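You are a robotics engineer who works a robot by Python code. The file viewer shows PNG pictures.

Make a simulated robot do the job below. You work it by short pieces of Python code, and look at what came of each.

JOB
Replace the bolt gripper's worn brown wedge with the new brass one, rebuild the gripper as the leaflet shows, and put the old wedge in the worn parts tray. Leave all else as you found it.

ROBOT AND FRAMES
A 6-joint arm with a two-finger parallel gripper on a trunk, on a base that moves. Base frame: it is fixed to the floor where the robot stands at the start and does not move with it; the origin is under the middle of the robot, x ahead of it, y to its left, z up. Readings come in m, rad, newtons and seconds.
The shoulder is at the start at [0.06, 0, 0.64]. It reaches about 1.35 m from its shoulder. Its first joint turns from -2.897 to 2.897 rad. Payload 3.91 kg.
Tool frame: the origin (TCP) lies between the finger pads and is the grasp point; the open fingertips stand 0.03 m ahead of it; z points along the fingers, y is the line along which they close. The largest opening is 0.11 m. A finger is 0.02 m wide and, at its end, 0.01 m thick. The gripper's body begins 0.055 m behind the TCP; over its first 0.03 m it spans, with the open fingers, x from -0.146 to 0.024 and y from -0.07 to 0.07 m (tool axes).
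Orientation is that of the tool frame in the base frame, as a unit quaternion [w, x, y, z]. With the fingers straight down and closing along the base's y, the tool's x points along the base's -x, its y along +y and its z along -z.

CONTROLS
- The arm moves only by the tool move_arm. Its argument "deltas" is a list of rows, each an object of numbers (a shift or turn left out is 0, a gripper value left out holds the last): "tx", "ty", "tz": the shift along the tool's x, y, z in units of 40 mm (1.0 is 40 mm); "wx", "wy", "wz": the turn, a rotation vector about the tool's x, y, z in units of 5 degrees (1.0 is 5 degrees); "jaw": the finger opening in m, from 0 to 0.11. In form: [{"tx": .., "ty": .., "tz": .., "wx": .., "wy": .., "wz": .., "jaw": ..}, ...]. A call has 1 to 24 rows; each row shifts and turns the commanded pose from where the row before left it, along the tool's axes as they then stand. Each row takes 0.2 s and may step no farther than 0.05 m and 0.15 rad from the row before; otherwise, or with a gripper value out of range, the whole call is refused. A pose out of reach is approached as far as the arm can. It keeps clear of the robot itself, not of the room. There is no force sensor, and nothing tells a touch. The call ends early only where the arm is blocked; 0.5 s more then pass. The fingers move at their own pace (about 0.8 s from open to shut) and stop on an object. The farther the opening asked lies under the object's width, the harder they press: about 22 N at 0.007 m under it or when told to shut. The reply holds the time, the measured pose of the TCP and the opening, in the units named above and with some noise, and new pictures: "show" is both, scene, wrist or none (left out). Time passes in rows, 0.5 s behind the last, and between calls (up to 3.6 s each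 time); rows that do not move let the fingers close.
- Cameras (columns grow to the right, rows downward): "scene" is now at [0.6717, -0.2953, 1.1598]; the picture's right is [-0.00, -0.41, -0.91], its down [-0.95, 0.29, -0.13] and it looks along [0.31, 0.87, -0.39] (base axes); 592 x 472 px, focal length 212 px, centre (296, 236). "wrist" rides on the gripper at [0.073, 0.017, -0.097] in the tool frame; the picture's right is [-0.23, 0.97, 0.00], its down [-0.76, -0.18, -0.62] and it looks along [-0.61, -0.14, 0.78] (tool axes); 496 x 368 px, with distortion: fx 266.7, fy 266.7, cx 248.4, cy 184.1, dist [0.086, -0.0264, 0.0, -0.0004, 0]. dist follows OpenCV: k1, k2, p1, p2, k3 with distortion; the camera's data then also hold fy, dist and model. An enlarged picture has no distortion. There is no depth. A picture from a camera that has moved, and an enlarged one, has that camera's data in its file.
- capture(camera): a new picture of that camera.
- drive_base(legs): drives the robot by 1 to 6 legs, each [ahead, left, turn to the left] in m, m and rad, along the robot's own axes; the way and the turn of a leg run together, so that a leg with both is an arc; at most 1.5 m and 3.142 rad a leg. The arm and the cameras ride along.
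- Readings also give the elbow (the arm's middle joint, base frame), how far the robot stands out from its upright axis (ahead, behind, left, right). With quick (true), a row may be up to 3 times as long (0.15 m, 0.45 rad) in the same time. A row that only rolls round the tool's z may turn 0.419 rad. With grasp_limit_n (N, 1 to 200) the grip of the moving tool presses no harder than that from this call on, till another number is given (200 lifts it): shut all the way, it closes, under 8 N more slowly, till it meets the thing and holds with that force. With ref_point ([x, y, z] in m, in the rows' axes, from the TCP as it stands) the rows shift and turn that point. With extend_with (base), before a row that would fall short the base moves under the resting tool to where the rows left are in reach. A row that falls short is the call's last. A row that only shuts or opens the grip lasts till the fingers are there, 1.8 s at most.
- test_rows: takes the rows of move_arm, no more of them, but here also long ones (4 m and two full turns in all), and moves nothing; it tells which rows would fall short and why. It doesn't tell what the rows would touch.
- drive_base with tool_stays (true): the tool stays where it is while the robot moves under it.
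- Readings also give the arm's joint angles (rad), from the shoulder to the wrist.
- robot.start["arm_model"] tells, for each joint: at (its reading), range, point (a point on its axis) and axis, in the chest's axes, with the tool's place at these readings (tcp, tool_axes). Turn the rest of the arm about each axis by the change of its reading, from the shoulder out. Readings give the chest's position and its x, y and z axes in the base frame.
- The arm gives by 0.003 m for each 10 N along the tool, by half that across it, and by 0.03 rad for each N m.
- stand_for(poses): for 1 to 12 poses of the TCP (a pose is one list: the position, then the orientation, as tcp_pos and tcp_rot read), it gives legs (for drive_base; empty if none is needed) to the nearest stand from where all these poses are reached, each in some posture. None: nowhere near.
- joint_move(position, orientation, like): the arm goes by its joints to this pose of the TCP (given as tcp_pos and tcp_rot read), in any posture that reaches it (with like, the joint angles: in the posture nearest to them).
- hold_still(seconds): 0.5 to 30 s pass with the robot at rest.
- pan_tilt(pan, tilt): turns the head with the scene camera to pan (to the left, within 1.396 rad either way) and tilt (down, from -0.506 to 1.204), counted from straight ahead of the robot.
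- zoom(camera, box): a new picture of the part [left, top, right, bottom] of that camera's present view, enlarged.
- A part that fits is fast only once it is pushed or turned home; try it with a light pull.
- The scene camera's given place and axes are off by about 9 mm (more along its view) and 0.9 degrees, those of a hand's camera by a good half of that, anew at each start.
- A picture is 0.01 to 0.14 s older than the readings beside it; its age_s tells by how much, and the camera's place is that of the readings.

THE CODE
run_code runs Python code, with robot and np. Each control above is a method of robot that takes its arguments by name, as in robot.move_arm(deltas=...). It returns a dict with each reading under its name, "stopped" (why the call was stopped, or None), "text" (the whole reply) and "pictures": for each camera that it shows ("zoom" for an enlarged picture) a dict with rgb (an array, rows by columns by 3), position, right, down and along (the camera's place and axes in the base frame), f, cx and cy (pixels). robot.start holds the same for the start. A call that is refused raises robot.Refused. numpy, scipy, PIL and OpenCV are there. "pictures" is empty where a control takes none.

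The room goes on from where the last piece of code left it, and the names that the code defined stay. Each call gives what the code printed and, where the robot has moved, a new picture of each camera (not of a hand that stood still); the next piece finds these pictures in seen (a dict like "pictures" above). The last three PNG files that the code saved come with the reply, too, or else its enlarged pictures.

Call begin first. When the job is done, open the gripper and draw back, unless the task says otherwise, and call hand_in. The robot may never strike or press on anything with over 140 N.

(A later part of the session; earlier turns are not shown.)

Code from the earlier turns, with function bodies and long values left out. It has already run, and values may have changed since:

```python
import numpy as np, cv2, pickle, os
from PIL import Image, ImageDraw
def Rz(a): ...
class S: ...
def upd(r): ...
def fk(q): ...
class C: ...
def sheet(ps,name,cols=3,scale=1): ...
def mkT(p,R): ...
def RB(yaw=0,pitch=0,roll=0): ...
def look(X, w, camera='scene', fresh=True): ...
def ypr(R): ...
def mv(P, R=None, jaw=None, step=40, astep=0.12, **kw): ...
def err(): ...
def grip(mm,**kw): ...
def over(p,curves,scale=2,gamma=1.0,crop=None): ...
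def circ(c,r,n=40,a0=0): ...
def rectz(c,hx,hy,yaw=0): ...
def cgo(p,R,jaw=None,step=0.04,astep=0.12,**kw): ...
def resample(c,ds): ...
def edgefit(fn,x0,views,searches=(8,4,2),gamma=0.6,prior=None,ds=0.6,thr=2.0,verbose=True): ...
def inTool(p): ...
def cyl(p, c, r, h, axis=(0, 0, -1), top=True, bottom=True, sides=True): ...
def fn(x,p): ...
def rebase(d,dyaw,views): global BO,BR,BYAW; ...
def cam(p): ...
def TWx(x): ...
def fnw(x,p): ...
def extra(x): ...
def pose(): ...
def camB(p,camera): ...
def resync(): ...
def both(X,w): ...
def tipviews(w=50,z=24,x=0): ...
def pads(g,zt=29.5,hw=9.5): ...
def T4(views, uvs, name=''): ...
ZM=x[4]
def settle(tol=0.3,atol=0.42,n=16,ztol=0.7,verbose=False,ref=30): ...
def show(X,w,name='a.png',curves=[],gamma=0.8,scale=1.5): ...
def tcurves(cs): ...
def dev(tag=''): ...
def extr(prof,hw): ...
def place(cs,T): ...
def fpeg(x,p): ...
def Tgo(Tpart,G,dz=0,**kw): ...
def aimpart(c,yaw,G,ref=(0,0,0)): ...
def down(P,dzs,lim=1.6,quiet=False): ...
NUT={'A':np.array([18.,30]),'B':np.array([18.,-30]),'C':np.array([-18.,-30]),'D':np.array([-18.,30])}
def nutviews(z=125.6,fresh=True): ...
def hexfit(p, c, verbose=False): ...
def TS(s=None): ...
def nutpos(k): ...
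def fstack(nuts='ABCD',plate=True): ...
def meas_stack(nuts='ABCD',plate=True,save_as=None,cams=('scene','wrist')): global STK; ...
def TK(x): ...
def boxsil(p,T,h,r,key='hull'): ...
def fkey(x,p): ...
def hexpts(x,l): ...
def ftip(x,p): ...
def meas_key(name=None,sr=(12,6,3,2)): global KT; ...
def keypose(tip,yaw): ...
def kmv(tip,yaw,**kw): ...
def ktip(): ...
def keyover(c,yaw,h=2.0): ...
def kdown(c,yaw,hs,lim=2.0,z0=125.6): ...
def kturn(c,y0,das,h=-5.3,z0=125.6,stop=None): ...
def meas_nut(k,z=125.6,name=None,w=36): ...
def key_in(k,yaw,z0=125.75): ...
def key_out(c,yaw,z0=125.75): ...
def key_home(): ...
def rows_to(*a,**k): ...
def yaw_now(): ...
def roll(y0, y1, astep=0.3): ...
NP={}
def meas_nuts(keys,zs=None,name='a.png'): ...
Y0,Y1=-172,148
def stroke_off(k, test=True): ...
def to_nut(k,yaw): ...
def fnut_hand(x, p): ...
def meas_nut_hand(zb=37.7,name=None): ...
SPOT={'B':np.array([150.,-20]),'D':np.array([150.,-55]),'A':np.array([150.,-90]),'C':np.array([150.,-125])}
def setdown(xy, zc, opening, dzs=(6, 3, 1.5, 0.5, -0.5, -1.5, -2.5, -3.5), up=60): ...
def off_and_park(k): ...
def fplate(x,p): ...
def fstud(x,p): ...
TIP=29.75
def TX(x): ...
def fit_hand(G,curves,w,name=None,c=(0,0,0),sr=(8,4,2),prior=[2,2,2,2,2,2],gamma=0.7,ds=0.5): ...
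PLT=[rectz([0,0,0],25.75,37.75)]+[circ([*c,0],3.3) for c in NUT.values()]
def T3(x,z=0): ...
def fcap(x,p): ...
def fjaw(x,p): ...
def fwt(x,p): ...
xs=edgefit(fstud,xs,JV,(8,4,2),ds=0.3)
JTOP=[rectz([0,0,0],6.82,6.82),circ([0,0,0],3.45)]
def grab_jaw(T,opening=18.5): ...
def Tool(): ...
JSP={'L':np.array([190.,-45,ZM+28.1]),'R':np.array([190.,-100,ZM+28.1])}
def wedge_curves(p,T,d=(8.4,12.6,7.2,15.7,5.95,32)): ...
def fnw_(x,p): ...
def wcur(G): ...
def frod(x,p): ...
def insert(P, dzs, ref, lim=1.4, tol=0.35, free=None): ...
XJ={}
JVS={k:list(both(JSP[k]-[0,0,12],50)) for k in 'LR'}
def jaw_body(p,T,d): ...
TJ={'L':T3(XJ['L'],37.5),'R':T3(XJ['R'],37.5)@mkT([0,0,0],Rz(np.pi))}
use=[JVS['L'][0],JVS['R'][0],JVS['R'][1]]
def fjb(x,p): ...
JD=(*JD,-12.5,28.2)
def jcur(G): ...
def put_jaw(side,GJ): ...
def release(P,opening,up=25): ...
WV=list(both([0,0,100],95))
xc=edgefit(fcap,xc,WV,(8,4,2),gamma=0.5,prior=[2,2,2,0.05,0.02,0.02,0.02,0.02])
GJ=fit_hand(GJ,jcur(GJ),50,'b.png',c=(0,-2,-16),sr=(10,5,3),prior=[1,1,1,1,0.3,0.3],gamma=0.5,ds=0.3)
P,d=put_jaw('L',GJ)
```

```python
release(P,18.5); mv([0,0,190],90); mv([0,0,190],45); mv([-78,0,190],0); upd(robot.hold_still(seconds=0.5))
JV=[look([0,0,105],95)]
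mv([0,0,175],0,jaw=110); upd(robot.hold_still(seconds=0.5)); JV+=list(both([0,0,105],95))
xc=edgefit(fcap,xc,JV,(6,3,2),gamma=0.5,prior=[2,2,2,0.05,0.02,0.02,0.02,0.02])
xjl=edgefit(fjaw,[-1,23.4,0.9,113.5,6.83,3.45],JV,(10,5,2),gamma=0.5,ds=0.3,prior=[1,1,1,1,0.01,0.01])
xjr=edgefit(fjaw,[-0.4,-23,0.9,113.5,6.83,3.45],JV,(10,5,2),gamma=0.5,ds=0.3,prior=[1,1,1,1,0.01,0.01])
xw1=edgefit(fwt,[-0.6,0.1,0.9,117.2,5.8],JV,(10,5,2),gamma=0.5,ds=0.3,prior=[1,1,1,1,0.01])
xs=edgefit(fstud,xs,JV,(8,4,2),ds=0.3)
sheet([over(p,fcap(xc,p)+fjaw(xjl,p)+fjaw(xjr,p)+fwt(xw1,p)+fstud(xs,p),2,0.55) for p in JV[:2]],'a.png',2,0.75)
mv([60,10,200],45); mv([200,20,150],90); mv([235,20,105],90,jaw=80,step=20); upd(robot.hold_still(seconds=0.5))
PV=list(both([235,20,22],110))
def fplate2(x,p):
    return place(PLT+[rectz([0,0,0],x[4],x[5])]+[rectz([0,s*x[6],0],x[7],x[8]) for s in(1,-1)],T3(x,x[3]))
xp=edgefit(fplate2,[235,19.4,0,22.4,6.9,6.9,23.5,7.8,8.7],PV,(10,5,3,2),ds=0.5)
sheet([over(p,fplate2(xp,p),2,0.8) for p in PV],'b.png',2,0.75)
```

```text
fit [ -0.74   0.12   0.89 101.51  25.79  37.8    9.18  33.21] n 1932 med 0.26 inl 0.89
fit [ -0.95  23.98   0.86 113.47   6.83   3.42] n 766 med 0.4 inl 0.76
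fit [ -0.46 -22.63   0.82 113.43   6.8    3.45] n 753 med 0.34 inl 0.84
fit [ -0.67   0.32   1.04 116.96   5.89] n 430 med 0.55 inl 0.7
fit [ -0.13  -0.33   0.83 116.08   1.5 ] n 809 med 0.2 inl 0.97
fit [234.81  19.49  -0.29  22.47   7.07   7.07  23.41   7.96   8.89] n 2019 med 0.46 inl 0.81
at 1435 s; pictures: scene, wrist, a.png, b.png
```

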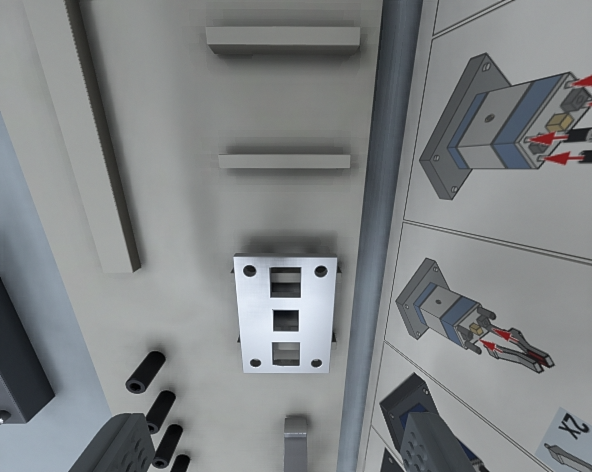

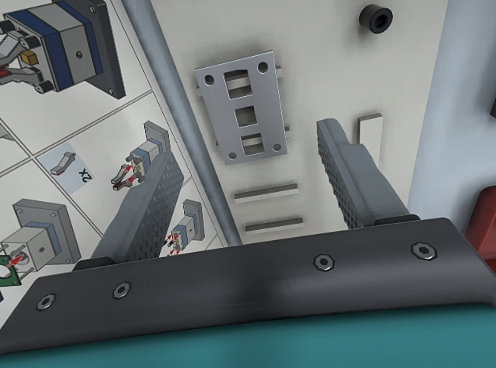

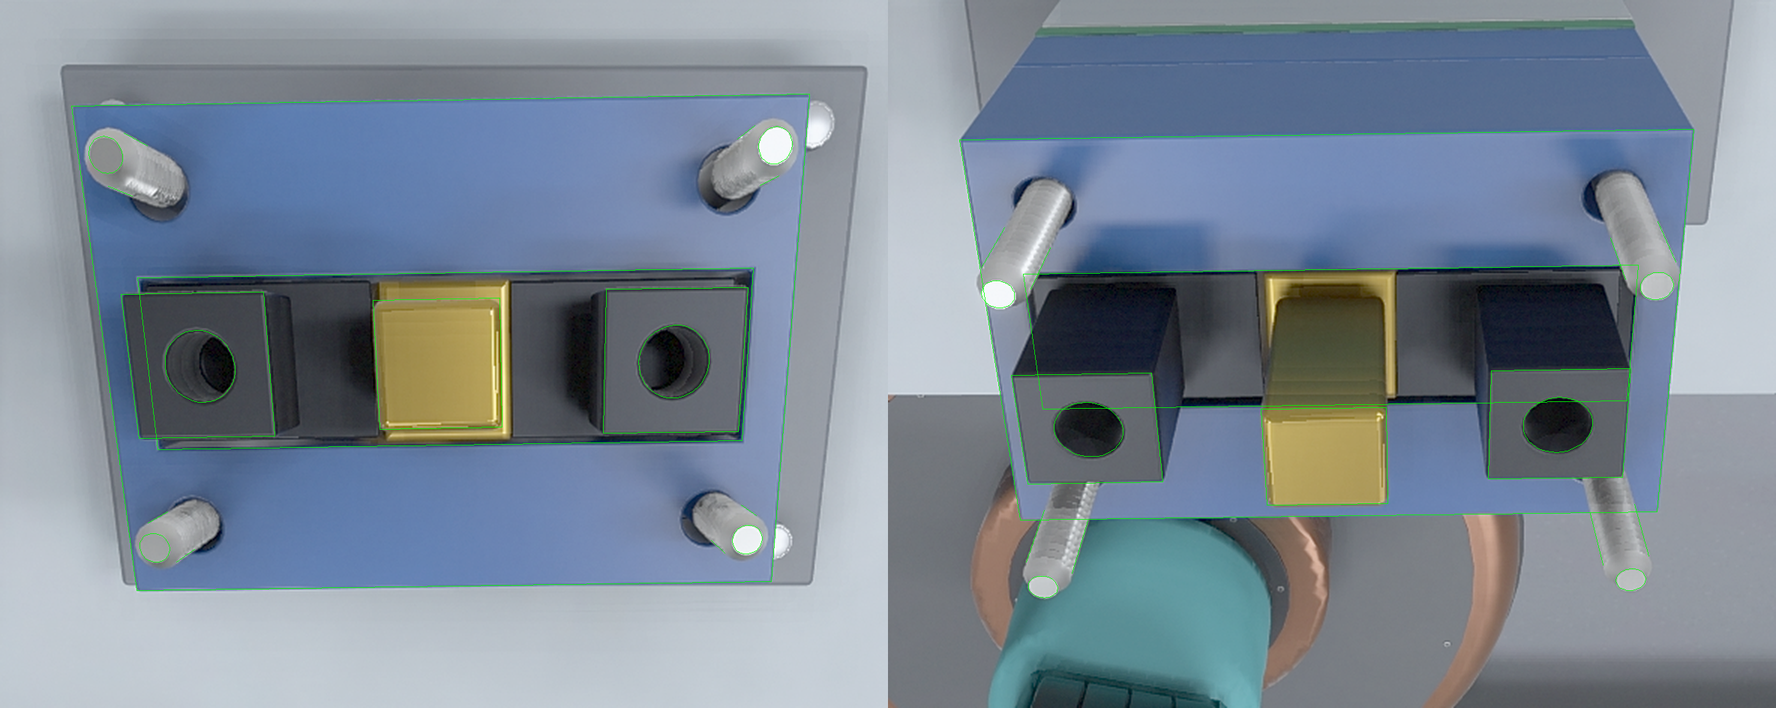

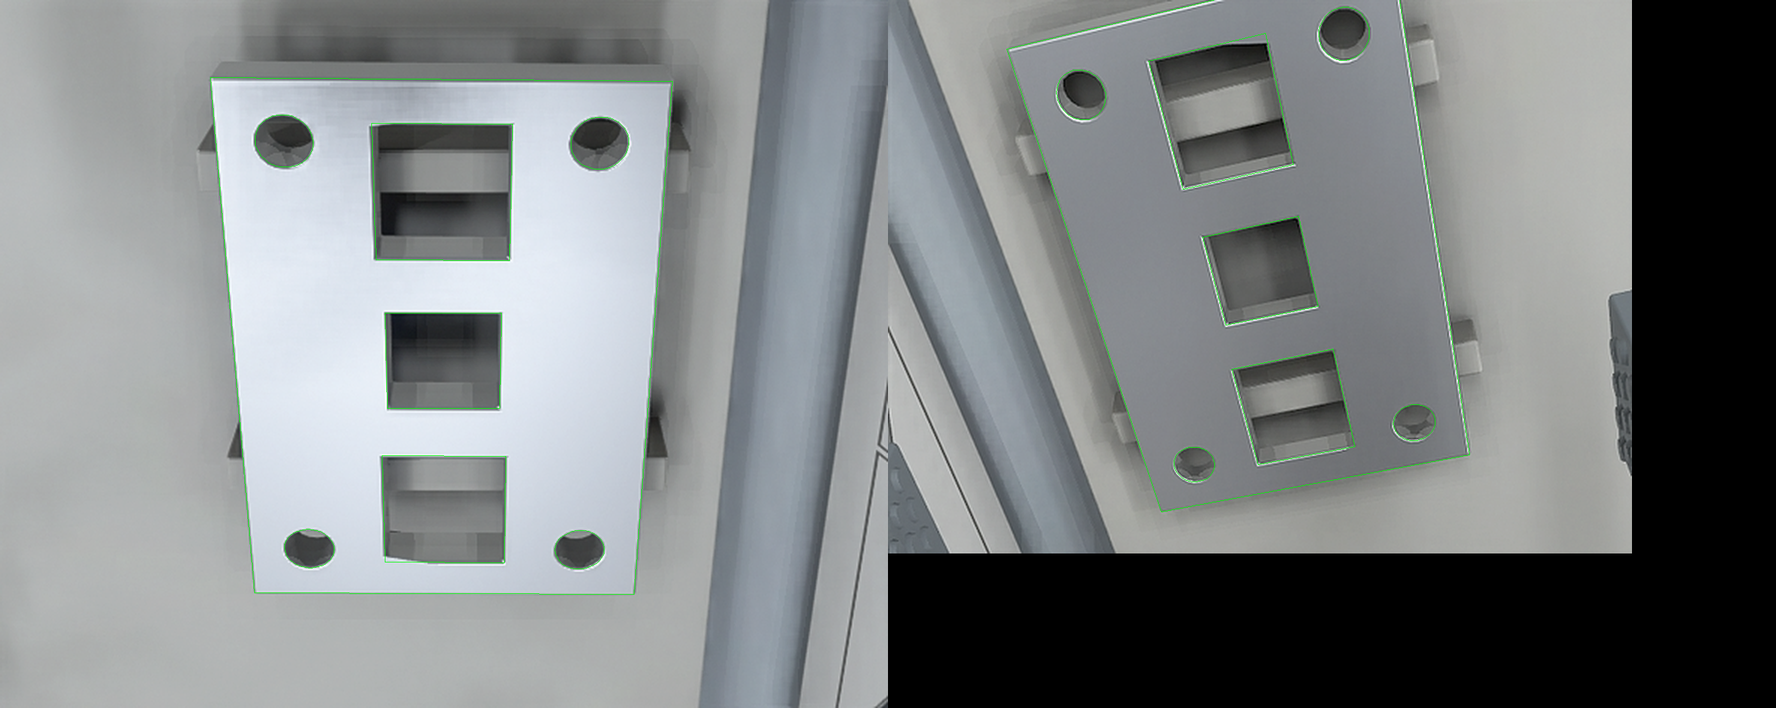

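```python
TP=T3(xp,22.4); P=np.array([xp[0],xp[1],18.3+TIP])
mv(P+[0,0,25],90+xp[2],jaw=62,step=15); settle(0.5); mv(P,step=8); settle(0.35,ztol=0.4,n=24); dev('at')
grip(0); upd(robot.hold_still(seconds=0.5)); dev('closed'); GP=np.linalg.inv(Tool())@TP
mv(P+[0,0,8],step=5); mv(P+[0,0,60],step=15); mv([200,20,150],step=25); mv([120,10,195],step=25); mv([0,0,190],90.8,step=25); upd(robot.hold_still(seconds=0.5))
PLW=PLT+[rectz([0,0,0],7.07,7.07)]+[rectz([0,s*23.41,0],7.96,8.89) for s in(1,-1)]
GP=fit_hand(GP,PLW,110,'b.png'); print(np.round(GP,3))
Tt=T3([-0.42,0,0.85],106.5)@np.linalg.inv(GP); P,R=Tt[:3,3],Tt[:3,:3]; print(P,ypr(R))
mv(P+[0,0,30],R,step=12); settle(0.4); mv(P+[0,0,18],step=6); print(settle(0.22,atol=0.35,ref=28,n=30)); dev()
show([0,0,118],100,curves=place(PLW,Tool()@GP));
```

```text
at P [235.    19.71  48.04] cmd-act [-0.19 -0.22  0.01] [ 0.09 -0.18  0.05] gap 61.9
closed P [234.75  19.27  47.96] cmd-act [0.05 0.22 0.09] [ 0.1  -0.06  0.04] gap 51.7
fit [-0.22 -0.24  0.17 -0.01 -0.37  0.04] n 1626 med 0.36 inl 0.85
[[-1.0000e-03 -1.0000e+00  2.0000e-03 -2.9000e-02]
 [-1.0000e+00  1.0000e-03  8.0000e-03  1.3400e-01]
 [-8.0000e-03 -2.0000e-03 -1.0000e+00  2.5385e+01]
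 [ 0.0000e+00  0.0000e+00  0.0000e+00  1.0000e+00]]
[-9.49951166e-02  1.78941121e-02  1.31883093e+02] [90.77277677  0.09535127  0.43181748]
True
 P [-2.3000e-01 -4.0000e-02  1.4981e+02] cmd-act [0.14 0.06 0.07] [-0.02 -0.16  0.13] gap 51.7
at 1457 s; pictures: scene, wrist, b.png, a.png
```

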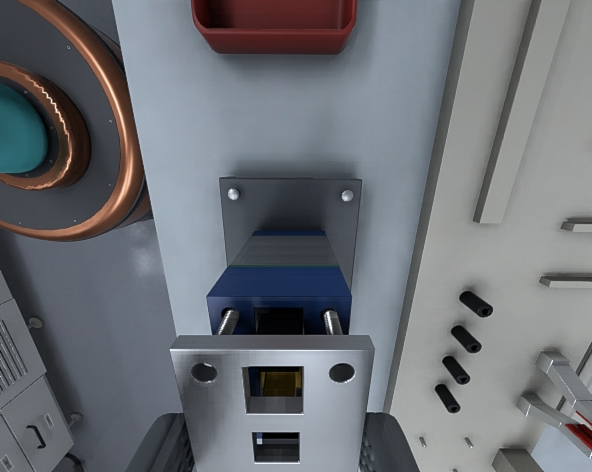

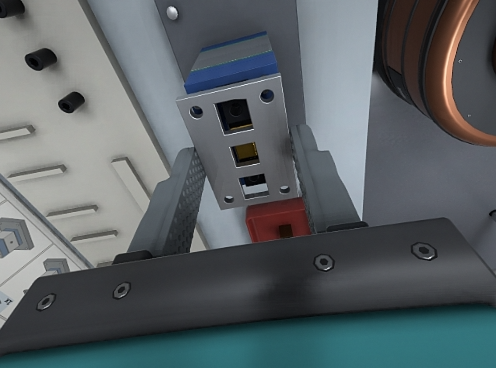

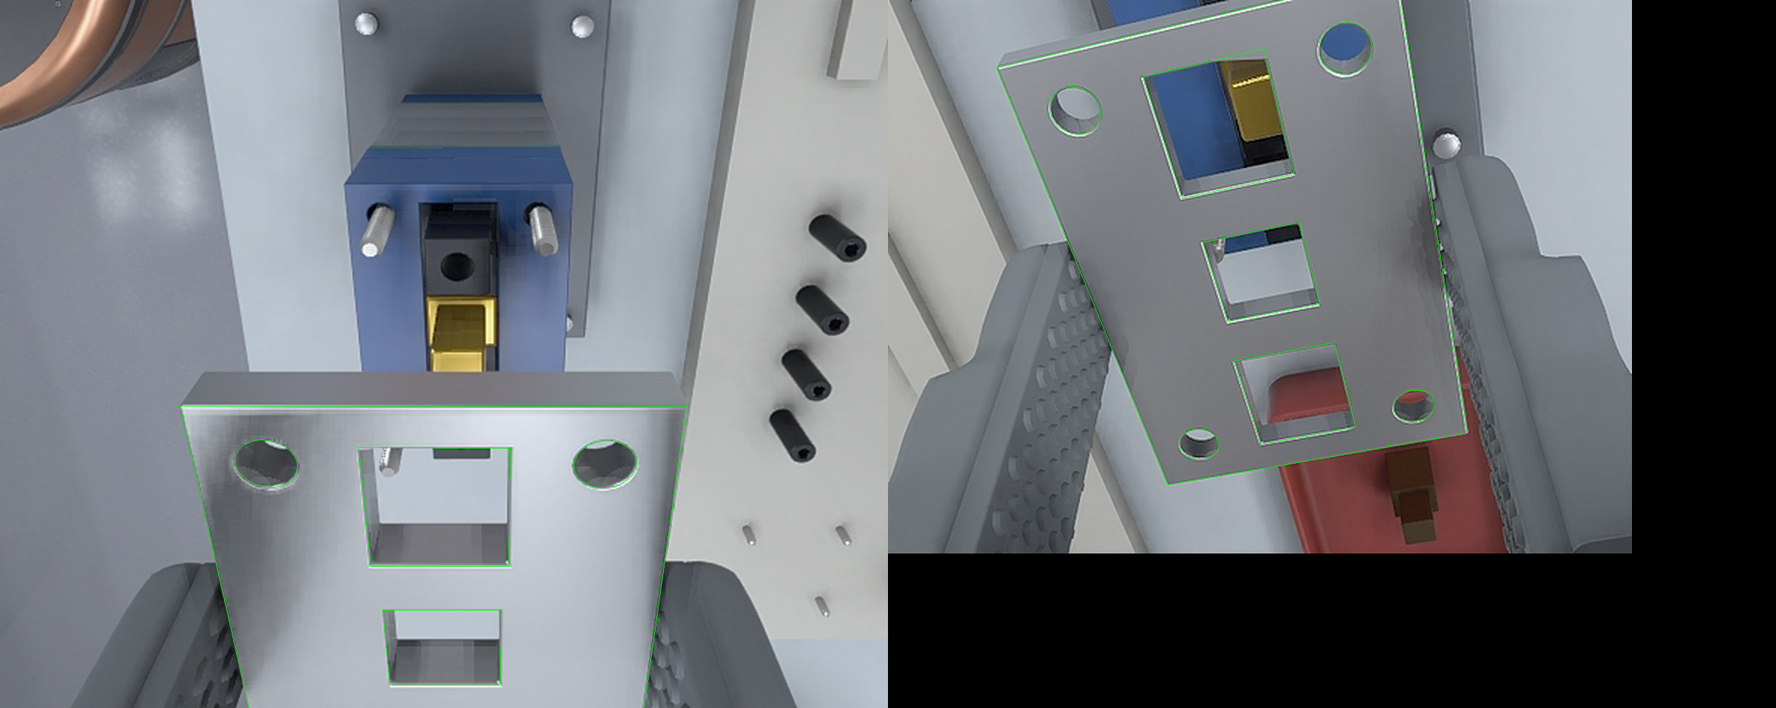

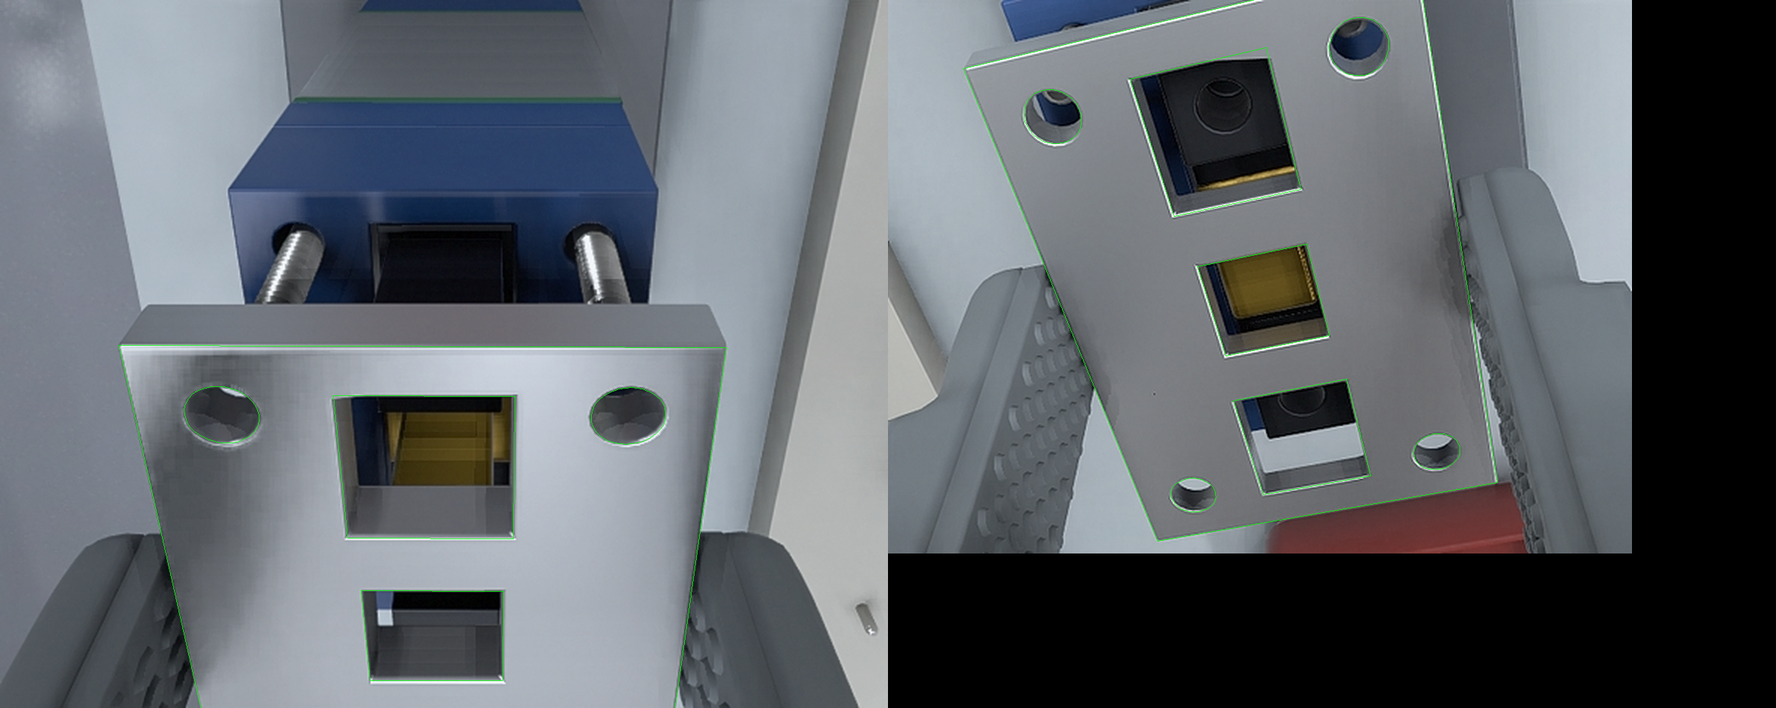

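```python
d=insert(P,[16.5,15,13.7,12.5,11.3,10,8,6,4,2.5,1,0,-1,-2,-3],28,lim=1.2); print(d)
show([0,0,108],100,curves=place(PLW,Tool()@GP));
```

```text
dz 16.5 act 15.83 e [ 0.32 -0.39  0.67] [-0.02 -0.17  0.13]
dz 15 act 15.13 e [ 0.4  -0.1  -0.13] [-0.02 -0.18  0.13]
dz 13.7 act 13.93 e [-0.19  0.46 -0.23] [-0.02 -0.17  0.13]
dz 12.5 act 12.33 e [-0.16 -0.27  0.17] [-0.02 -0.18  0.13]
dz 11.3 act 11.82 e [-0.11 -0.08 -0.52] [-0.03 -0.18  0.13]
dz 10 act 10.12 e [ 0.06  0.19 -0.12] [-0.03 -0.18  0.13]
dz 8 act 8.33 e [ 0.21 -0.46 -0.33] [-0.02 -0.18  0.13]
dz 6 act 6.12 e [ 0.32  0.01 -0.12] [-0.03 -0.18  0.13]
dz 4 act 4.14 e [-0.53 -0.48 -0.14] [-0.02 -0.17  0.13]
dz 2.5 act 3.43 e [-0.45 -0.2  -0.93] [-0.02 -0.17  0.13]
dz 1 act 1.53 e [-0.36  0.19 -0.53] [-0.02 -0.17  0.13]
dz 0 act 1.04 e [ 0.52  0.46 -1.04] [-0.02 -0.12  0.08]
dz -1 act 0.15 e [-0.21  0.57 -1.15] [-0.01 -0.12  0.13]
dz -2 act -0.08 e [-0.34  0.4  -1.92] [0.04 0.13 0.17]
-0.07501466993238637
at 1468 s; pictures: scene, wrist, a.png
```

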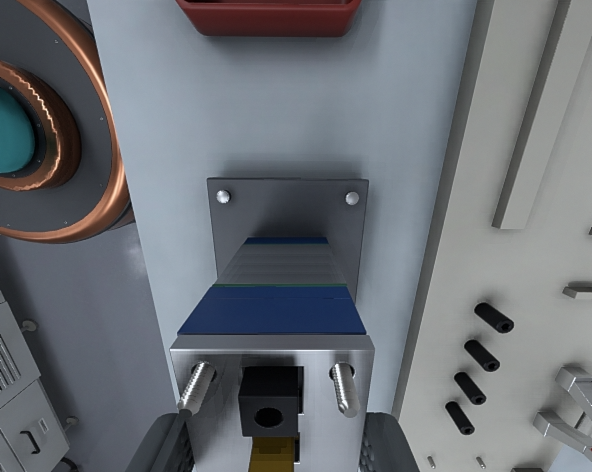

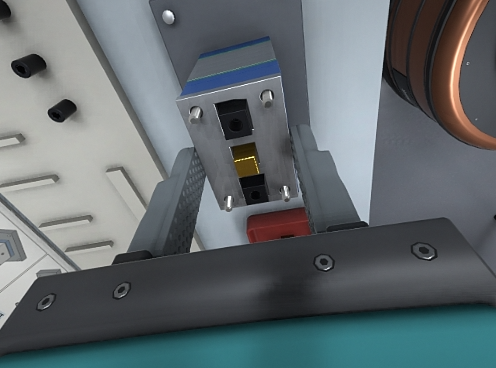

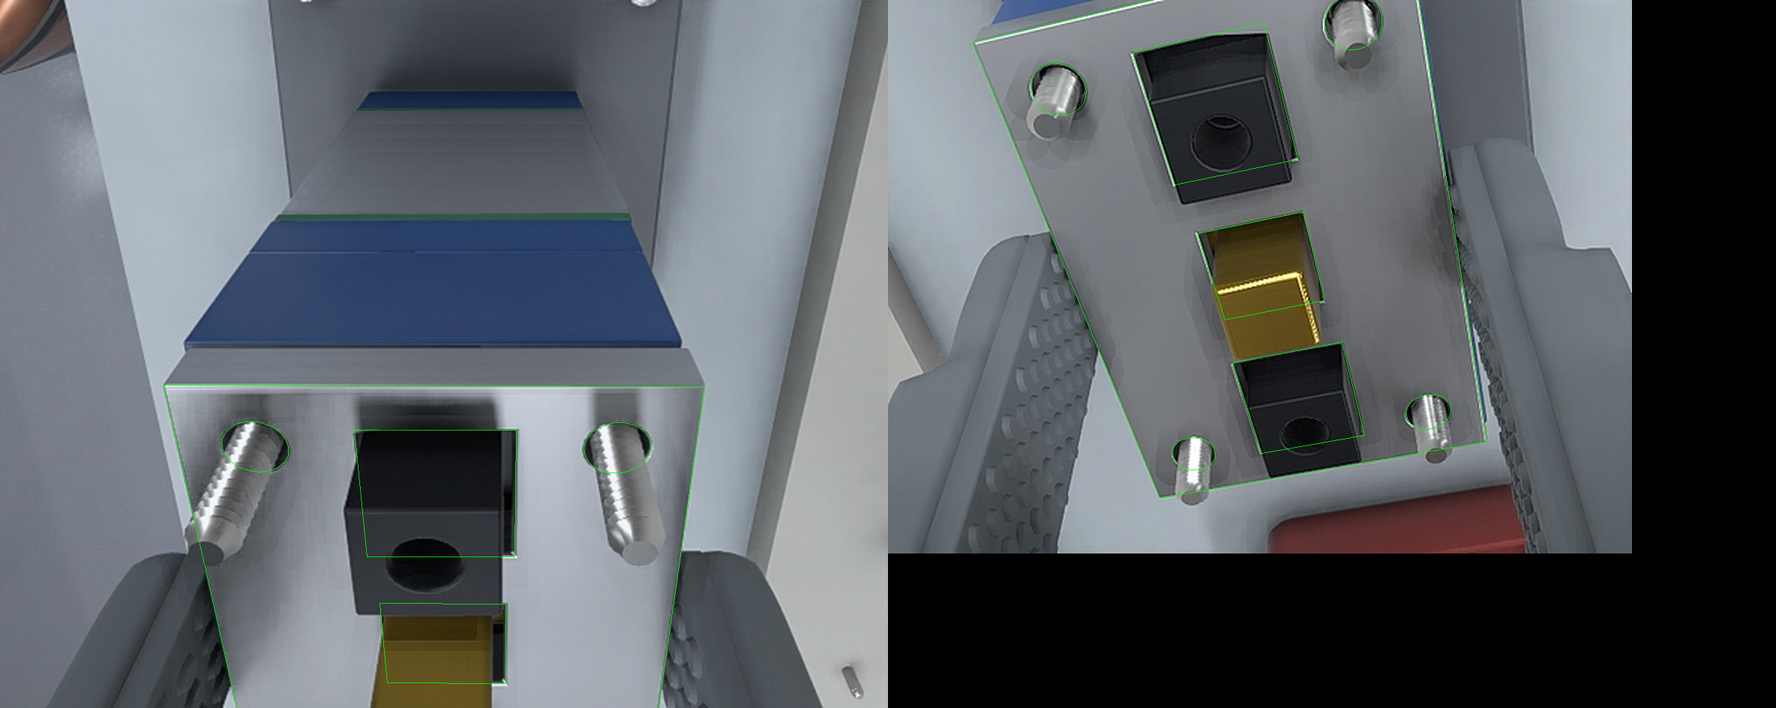

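```python
release(P,64)
def square(yaw,opening):
    c=np.array([xs[0],xs[1],0])
    mv(c+[0,0,165],jaw=opening); mv(c+[0,0,165],yaw+xs[2]); settle(0.5); mv(c+[0,0,125],step=12); mv(c+[0,0,105],step=7); settle(0.3); dev('at')
    grip(0); upd(robot.hold_still(seconds=0.7)); dev('closed'); grip(opening); upd(robot.hold_still(seconds=0.5)); mv(c+[0,0,165],step=15)
square(90,66); square(0,90)
mv([0,0,178],0,jaw=110); upd(robot.hold_still(seconds=0.5)); PV=list(both([0,0,105],105))
xs=edgefit(fstud,xs,PV,(8,4,2),ds=0.3); xp=edgefit(fplate,[*xs[:3],106.4,3.3],PV,(8,4,2),ds=0.5)
sheet([over(p,fplate(xp,p)+fstud(xs,p),2,0.7) for p in PV],'a.png',2,0.75)
```

```text
at P [-1.5000e-01 -7.0000e-02  1.0525e+02] cmd-act [ 0.02 -0.26 -0.25] [0.03 0.12 0.18] gap 65.8
closed P [ 1.0000e-02 -2.1000e-01  1.0534e+02] cmd-act [-0.14 -0.12 -0.34] [0.02 0.06 0.17] gap 51.9
at P [ 1.0000e-02 -3.5000e-01  1.0569e+02] cmd-act [-0.14  0.02 -0.69] [-0.13 -0.06 -0.2 ] gap 90.0
closed P [-2.0000e-02 -4.9000e-01  1.0563e+02] cmd-act [-0.11  0.17 -0.63] [-0.04 -0.08 -0.21] gap 75.9
fit [ -0.    -0.35   0.82 116.02   1.5 ] n 549 med 0.24 inl 0.91
fit [-8.0000e-02 -3.2000e-01  8.0000e-01  1.0634e+02  3.3000e+00] n 1319 med 0.41 inl 0.89
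at 1500 s; pictures: scene, wrist, a.png
```

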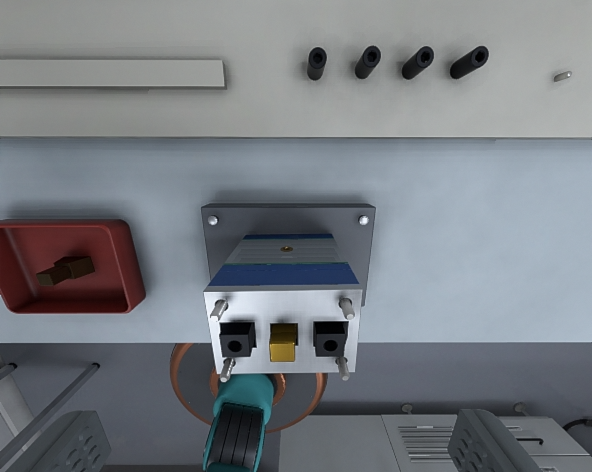

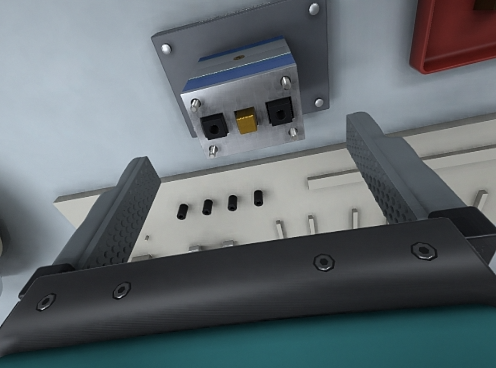

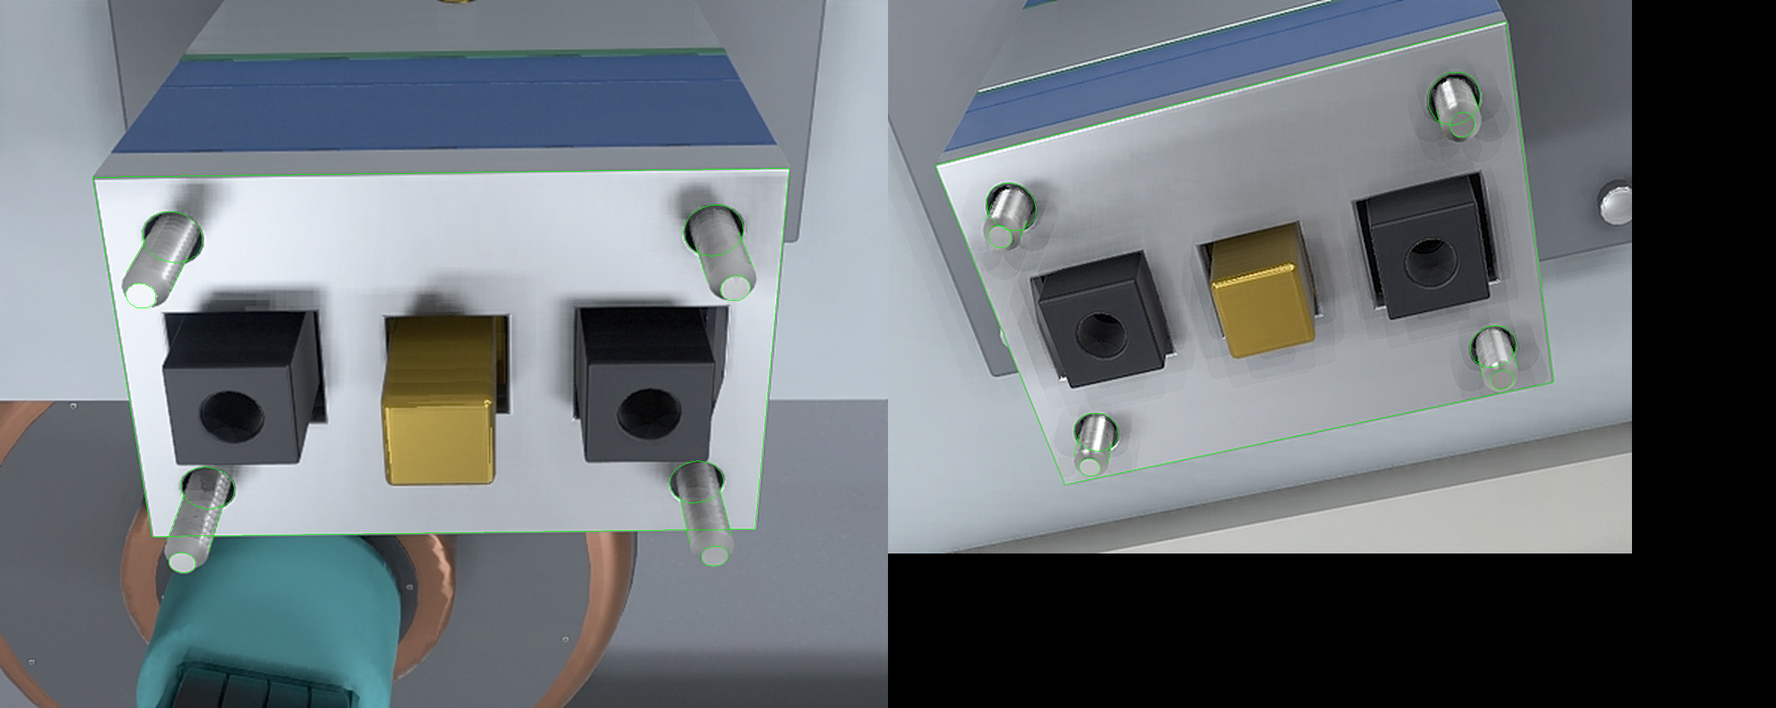

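```python
def studpos(k): return (TS(xs)@np.r_[NUT[k],0,1])[:2]
def fetch_nut(k):
    mv([*C.P[:2],200]); mv([60,-30,200],45,jaw=60); mv([*SPOT[k],200],90); mv([*SPOT[k],100],step=30); upd(robot.hold_still(seconds=0.5))
    x0=np.r_[SPOT[k],ZM+19.7]; vs=both(x0-[0,0,6],36); f=lambda x,p:cyl(p,[x[0],x[1],x[2]-0.35],5.87,19.23,bottom=False)+[circ(x,5.4)]
    c=edgefit(f,x0,vs,(30,16,8,4,2),ds=0.3,gamma=0.5); sheet([over(p,f(c,p),1,0.5) for p in vs],'c.png',2,0.7)
    assert np.linalg.norm(c-x0)<2.5
    P=np.r_[c[:2],c[2]+18]; mv(P+[0,0,20],jaw=22,step=15); settle(0.5); mv(P,step=8); settle(0.25,ref=24,n=24)
    grip(0); upd(robot.hold_still(seconds=0.5)); mv(P+[0,0,10],step=6); mv(P+[0,0,60],step=20); upd(robot.hold_still(seconds=0.5))
    assert 10<S.gap*1000<12.5
    return meas_nut_hand(name='b.png')
def nut_over(k,xh):
    global xs
    mv([*C.P[:2],200]); mv([0,0,200],90); upd(robot.hold_still(seconds=0.5))
    mv([0,-40,200],90); upd(robot.hold_still(seconds=0.5))
    ks=[j for j in NUT if j not in ON]
    def f(x,p):
        T=TS(x); o=[]
        for j,c in NUT.items():
            if j in ks: t=(T@np.r_[c,116.05,1])[:3]; o+=[circ(t,1.5)]+cyl(p,t-[0,0,1.5],2.45,7,top=False,bottom=False)
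            else: o+=cyl(p,(T@np.r_[c,ON[j]-0.35,1])[:3],5.87,19.23,bottom=False)
        return o
    p=look([0,0,112],100); xs[:3]=edgefit(f,xs[:3],[p],(6,3,2),ds=0.3); Image.fromarray(over(p,f(xs,p),2,0.7)).save('c.png')
    c=studpos(k); R=RB(Y1); b=np.array([xh[0],0,xh[2]+0.35]); P=np.r_[c,116]-R@b
    mv(P+[0,0,35],Y1); settle(0.5); mv(P+[0,0,2.5],step=10); settle(0.25,ref=38,n=24)
    return P
ON={}
xh=fetch_nut('B'); P=nut_over('B',xh)
d=insert(P,[0.5,-1,-2.5,-4,-5,-6,-7,-8,-9],38,lim=1.3); print('nut foot at',116+d)
show([*studpos('B'),112],45,gamma=0.6);
```

```text
fit [148.93 -20.29  29.52] n 551 med 0.53 inl 0.69
fit [7.000e-02 3.000e-02 3.818e+01 1.150e+00 0.000e+00] n 265 med 0.57 inl 0.66
fit [-0.09 -0.45  0.83] n 278 med 0.25 inl 0.94
dz 0.5 act 0.53 e [ 0.07 -0.24 -0.03] [ 0.07 -0.    0.07]
dz -1 act -0.77 e [ 0.02 -0.43 -0.23] [ 0.07 -0.    0.07]
dz -2.5 act -2.18 e [ 0.2  -0.16 -0.32] [ 0.07 -0.01  0.07]
dz -4 act -3.48 e [ 0.15 -0.36 -0.52] [ 0.07 -0.01  0.07]
dz -5 act -4.78 e [ 0.1  -0.56 -0.22] [ 0.07 -0.01  0.07]
dz -6 act -4.68 e [ 0.1  -0.56 -1.32] [ 0.07 -0.01  0.07]
nut foot at 111.31976227241688
at 1538 s; pictures: scene, wrist, b.png, c.png, a.png
```

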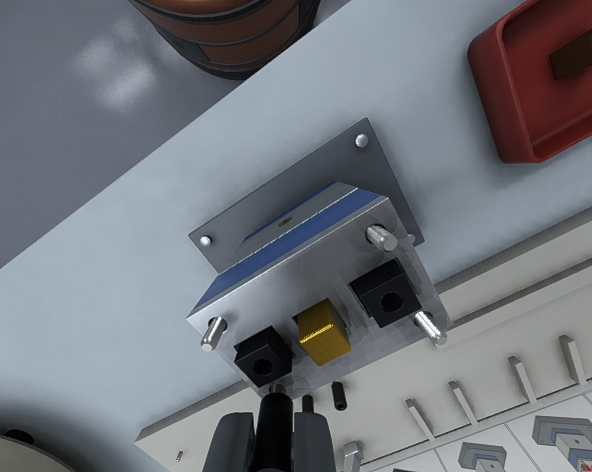

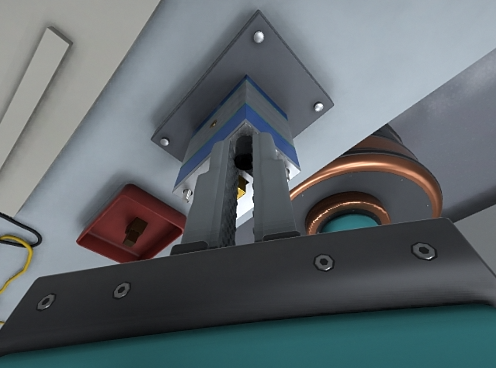

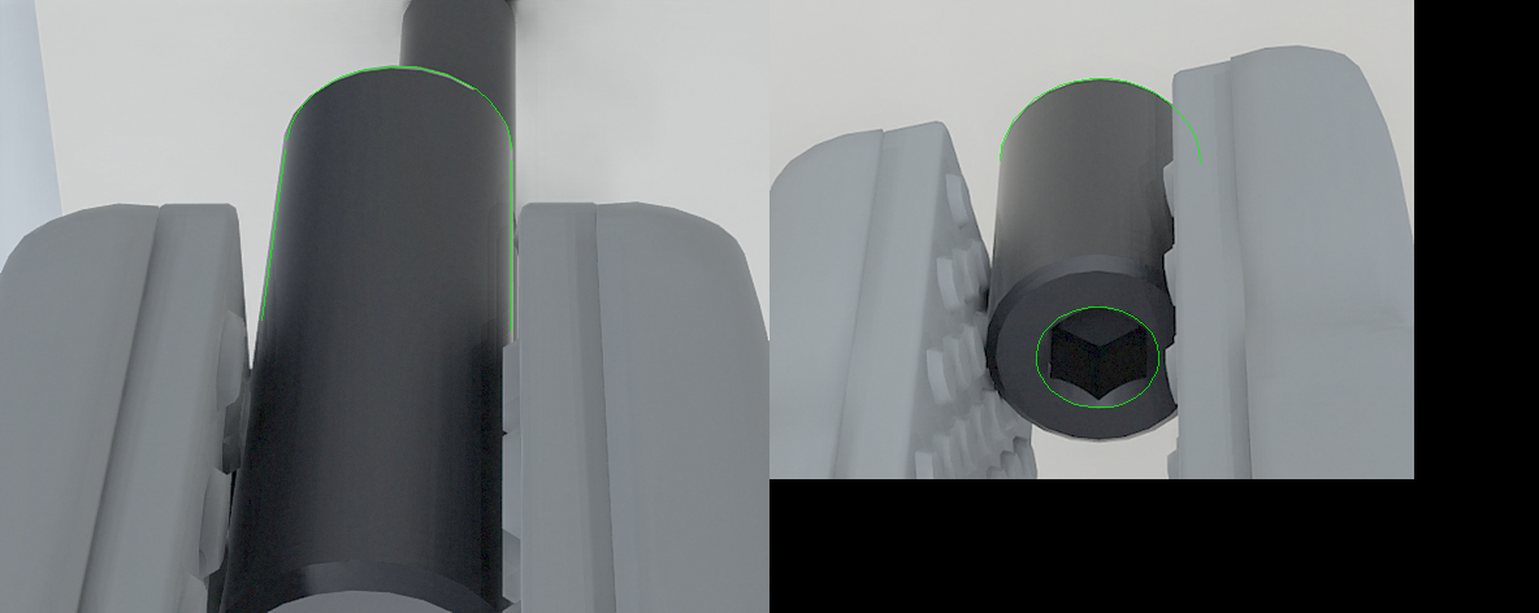

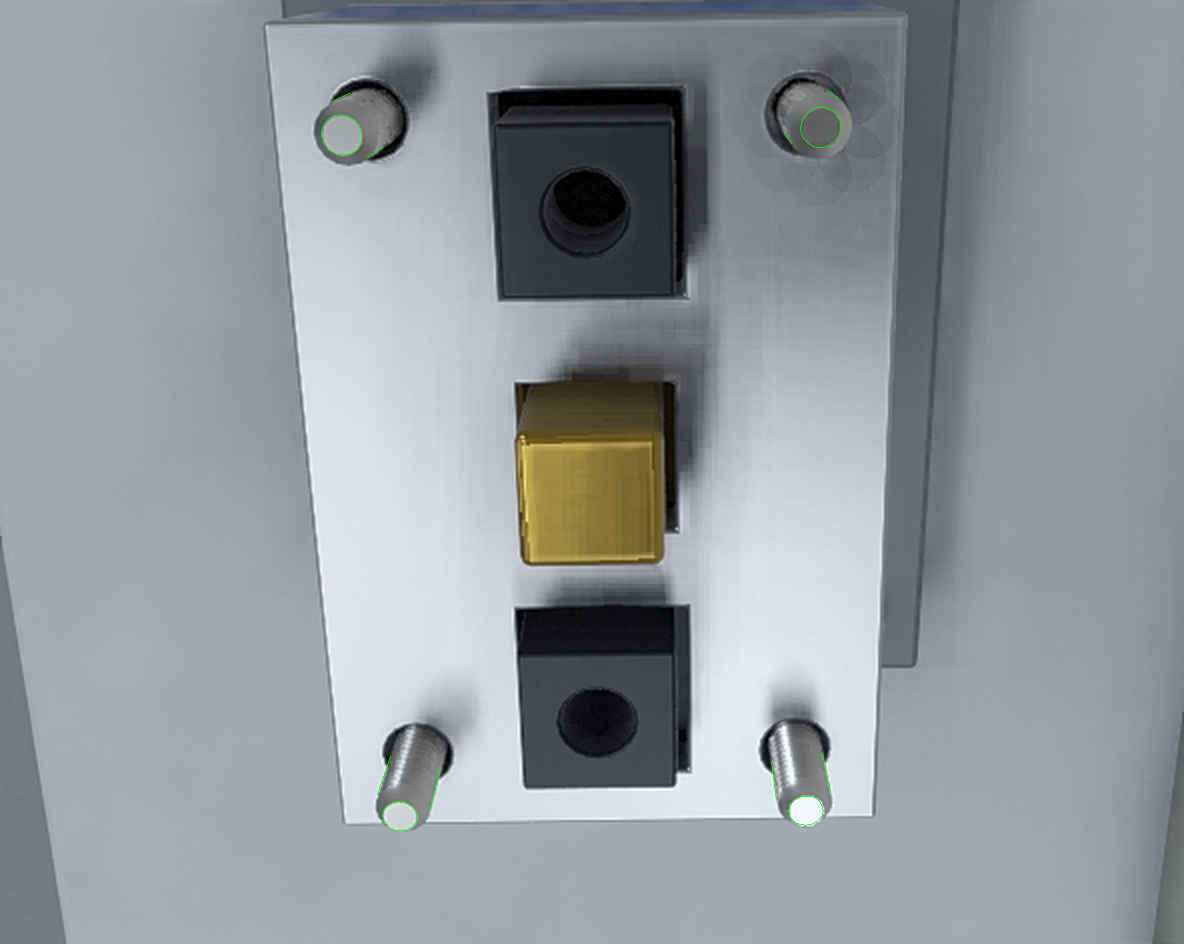

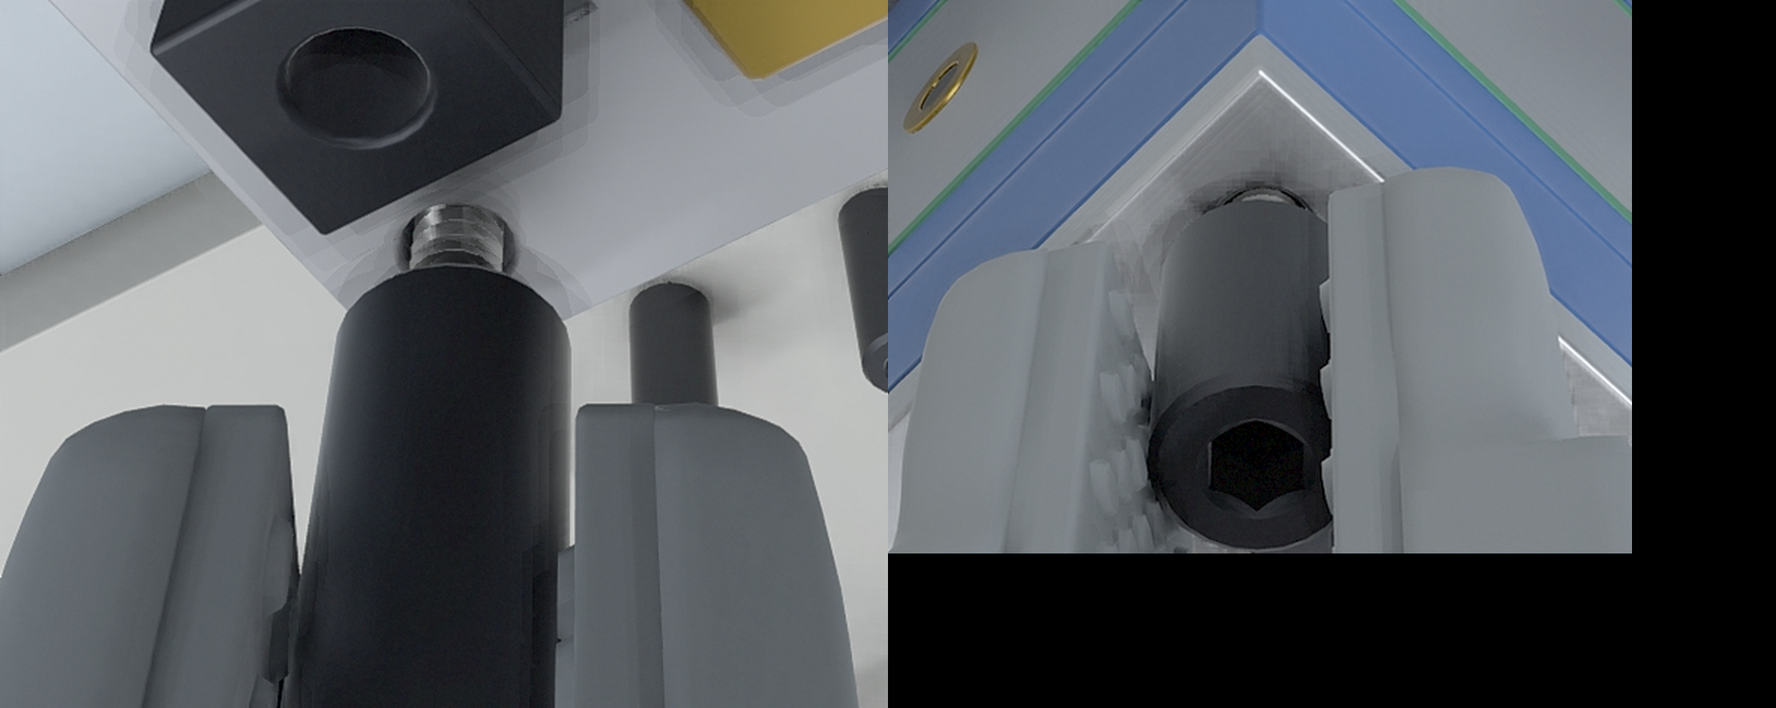

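```python
d=insert(P,[-6,-6.5,-7],38,lim=2.5); print('nut foot at',116+d)
zf=lambda: S.P[2]-P[2]+116
mv(P+[0,0,d-1.5]); 
for y in (118,88,58,28,-12,-52,-92,-132,-172):
    mv(C.P,y,astep=0.3); upd(robot.move_arm(deltas=[{}])); e,a=err(); print(y,'foot',round(zf(),2),np.round(e,2),np.round(np.degrees(a),2),round(S.gap*1000,1))
z1=S.P[2]; mv([*P[:2],z1+2.2]); upd(robot.move_arm(deltas=[{}])); pose(); print('pull',S.P[2]-z1)
mv([*P[:2],z1-0.3]); dev()
```

```text
dz -6 act -4.68 e [ 0.1  -0.56 -1.32] [ 0.07 -0.01  0.07]
dz -6.5 act -6.13 e [ 0.26 -0.12 -0.37] [0.05 0.04 0.06]
dz -7 act -7.09 e [-0.3   0.06  0.09] [-0.03 -0.04  0.07]
nut foot at 108.91209259653598
118 foot 108.81 [-0.26  0.28 -1.39] [-0.07  0.01  0.06] 10.9
88 foot 108.77 [-0.27  0.35 -1.36] [-0.16 -0.07  0.05] 10.9
58 foot 108.66 [-0.08  0.44 -1.24] [-0.33 -0.07  0.05] 10.9
28 foot 108.57 [-0.04  0.36 -1.16] [-0.3   0.1   0.37] 11.0
-12 foot 108.43 [ 0.07  0.23 -1.02] [-0.17  0.22  0.36] 11.0
-52 foot 108.3 [-0.01  0.36 -0.89] [-0.22  0.15  0.47] 11.0
-92 foot 108.17 [-0.17  0.42 -0.76] [-0.21 -0.1   0.53] 11.0
-132 foot 108.09 [-0.12  0.2  -0.68] [-0.16  0.05  0.23] 11.0
-172 foot 107.99 [-0.27  0.69 -0.58] [-0.3   0.04  0.04] 11.0
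pull 0.061207979261439505
 P [ 18.53 -30.44 146.61] cmd-act [-0.24  0.29 -0.38] [-0.16  0.04  0.17] gap 11.0
at 1555 s; pictures: scene, wrist
```

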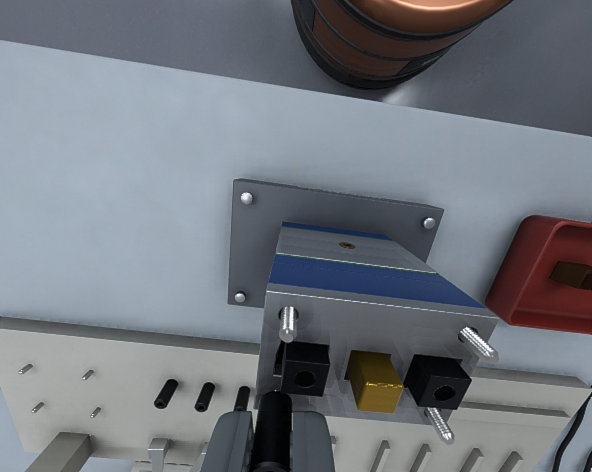

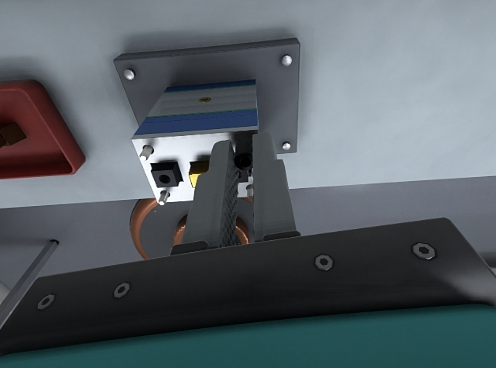

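```python
def stroke_on(a=320):
    # hand is round the nut; open, roll back, close, turn clockwise
    P=C.P.copy(); grip(20); roll(yaw_now(),Y1,0.4); settle(0.35,ref=24,n=6,ztol=0.8)
    grip(0); upd(robot.move_arm(deltas=[{}])); pose(); z0=S.P[2]; mv(P-[0,0,0.7*a/320])
    roll(Y1,Y1-a); upd(robot.move_arm(deltas=[{}])); e,an=err(); print('stroke: down %.2f'%(z0-S.P[2]),np.round(e,2),np.round(np.degrees(an),2)); return z0-S.P[2]
def leave_nut(k,name='a.png'):
    P=C.P.copy(); grip(20); upd(robot.move_arm(deltas=[{}])); mv(P+[0,0,12],step=6); mv([*P[:2],190]); roll(yaw_now(),0,0.4); mv([0,0,190],0,jaw=70); upd(robot.hold_still(seconds=0.5))
    NP[k]=np.r_[studpos(k),126.8]; meas_nuts(k,name=name); ON[k]=NP[k][2]
def put_nut(k):
    xh=fetch_nut(k); P=nut_over(k,xh)
    d=insert(P,[0.5,-1,-2.5,-4,-5,-6,-7,-8,-9,-10],38,lim=1.8); print('nut foot at',116+d)
    if 116+d>109.6: return False
    mv(P+[0,0,d-1.5]); roll(Y1,Y0); upd(robot.move_arm(deltas=[{}])); pose(); z1=S.P[2]; print('foot',z1-P[2]+116)
    mv([*P[:2],z1+2.2]); upd(robot.move_arm(deltas=[{}])); pose(); pull=S.P[2]-z1; print('pull',pull)
    mv([*P[:2],z1-0.2])
    if pull>1.0: return False
    stroke_on(); stroke_on(); leave_nut(k); return True
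stroke_on(); stroke_on(); leave_nut('B')
print(put_nut('D'))
```

```text
settle left [-0.25 -0.01 -0.14] [-0.17  0.24  0.08]
stroke: down 0.73 [ 0.35  0.21 -0.55] [ 0.22  0.01 -0.07]
stroke: down 0.78 [-0.13  0.35 -0.35] [-0.02 -0.25 -0.  ]
fit [ 18.08 -30.43 126.76] n 561 med 0.76 inl 0.66
fit [149.76 -55.18  29.51] n 542 med 0.52 inl 0.72
fit [ 0.37  0.06 37.36  1.01  0.  ] n 265 med 0.45 inl 0.7
fit [ 0.19 -0.44 -0.2 ] n 363 med 0.25 inl 0.97
dz 0.5 act 1.76 e [-0.27 -0.65 -1.26] [ 0.16 -0.05 -0.  ]
dz -1 act -0.55 e [ 0.28 -0.15 -0.45] [ 0.16 -0.06  0.01]
dz -2.5 act -1.85 e [ 0.17 -0.55 -0.65] [ 0.16 -0.06  0.  ]
dz -4 act -3.54 e [-0.29  0.08 -0.46] [ 0.16 -0.06  0.  ]
dz -5 act -3.84 e [-0.39 -0.31 -1.16] [ 0.16 -0.05 -0.  ]
dz -6 act -5.14 e [ 0.05  0.21 -0.86] [ 0.16 -0.06  0.  ]
dz -7 act -6.39 e [ 0.09  0.3  -0.61] [ 0.1   0.03 -0.  ]
dz -8 act -7.19 e [ 0.34  0.   -0.81] [ 0.13 -0.07  0.  ]
dz -9 act -7.26 e [ 0.3  -0.01 -1.74] [ 0.12 -0.05  0.  ]
dz -10 act -7.29 e [ 0.33 -0.04 -2.71] [ 0.12  0.01 -0.  ]
nut foot at 108.70875127000431
foot 107.8515785079147
pull 0.1128533738110491
settle left [ 0.44  0.06 -0.  ] [-0.23 -0.07 -0.05]
stroke: down 0.79 [-0.11 -0.57  0.13] [-0.11 -0.15 -0.03]
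stroke: down 0.78 [-0.38 -0.5  -0.32] [ 0.08  0.28 -0.06]
fit [-17.42  30.2  126.77] n 574 med 0.7 inl 0.66
True
at 1675 s; pictures: scene, wrist, b.png, c.png, a.png
```

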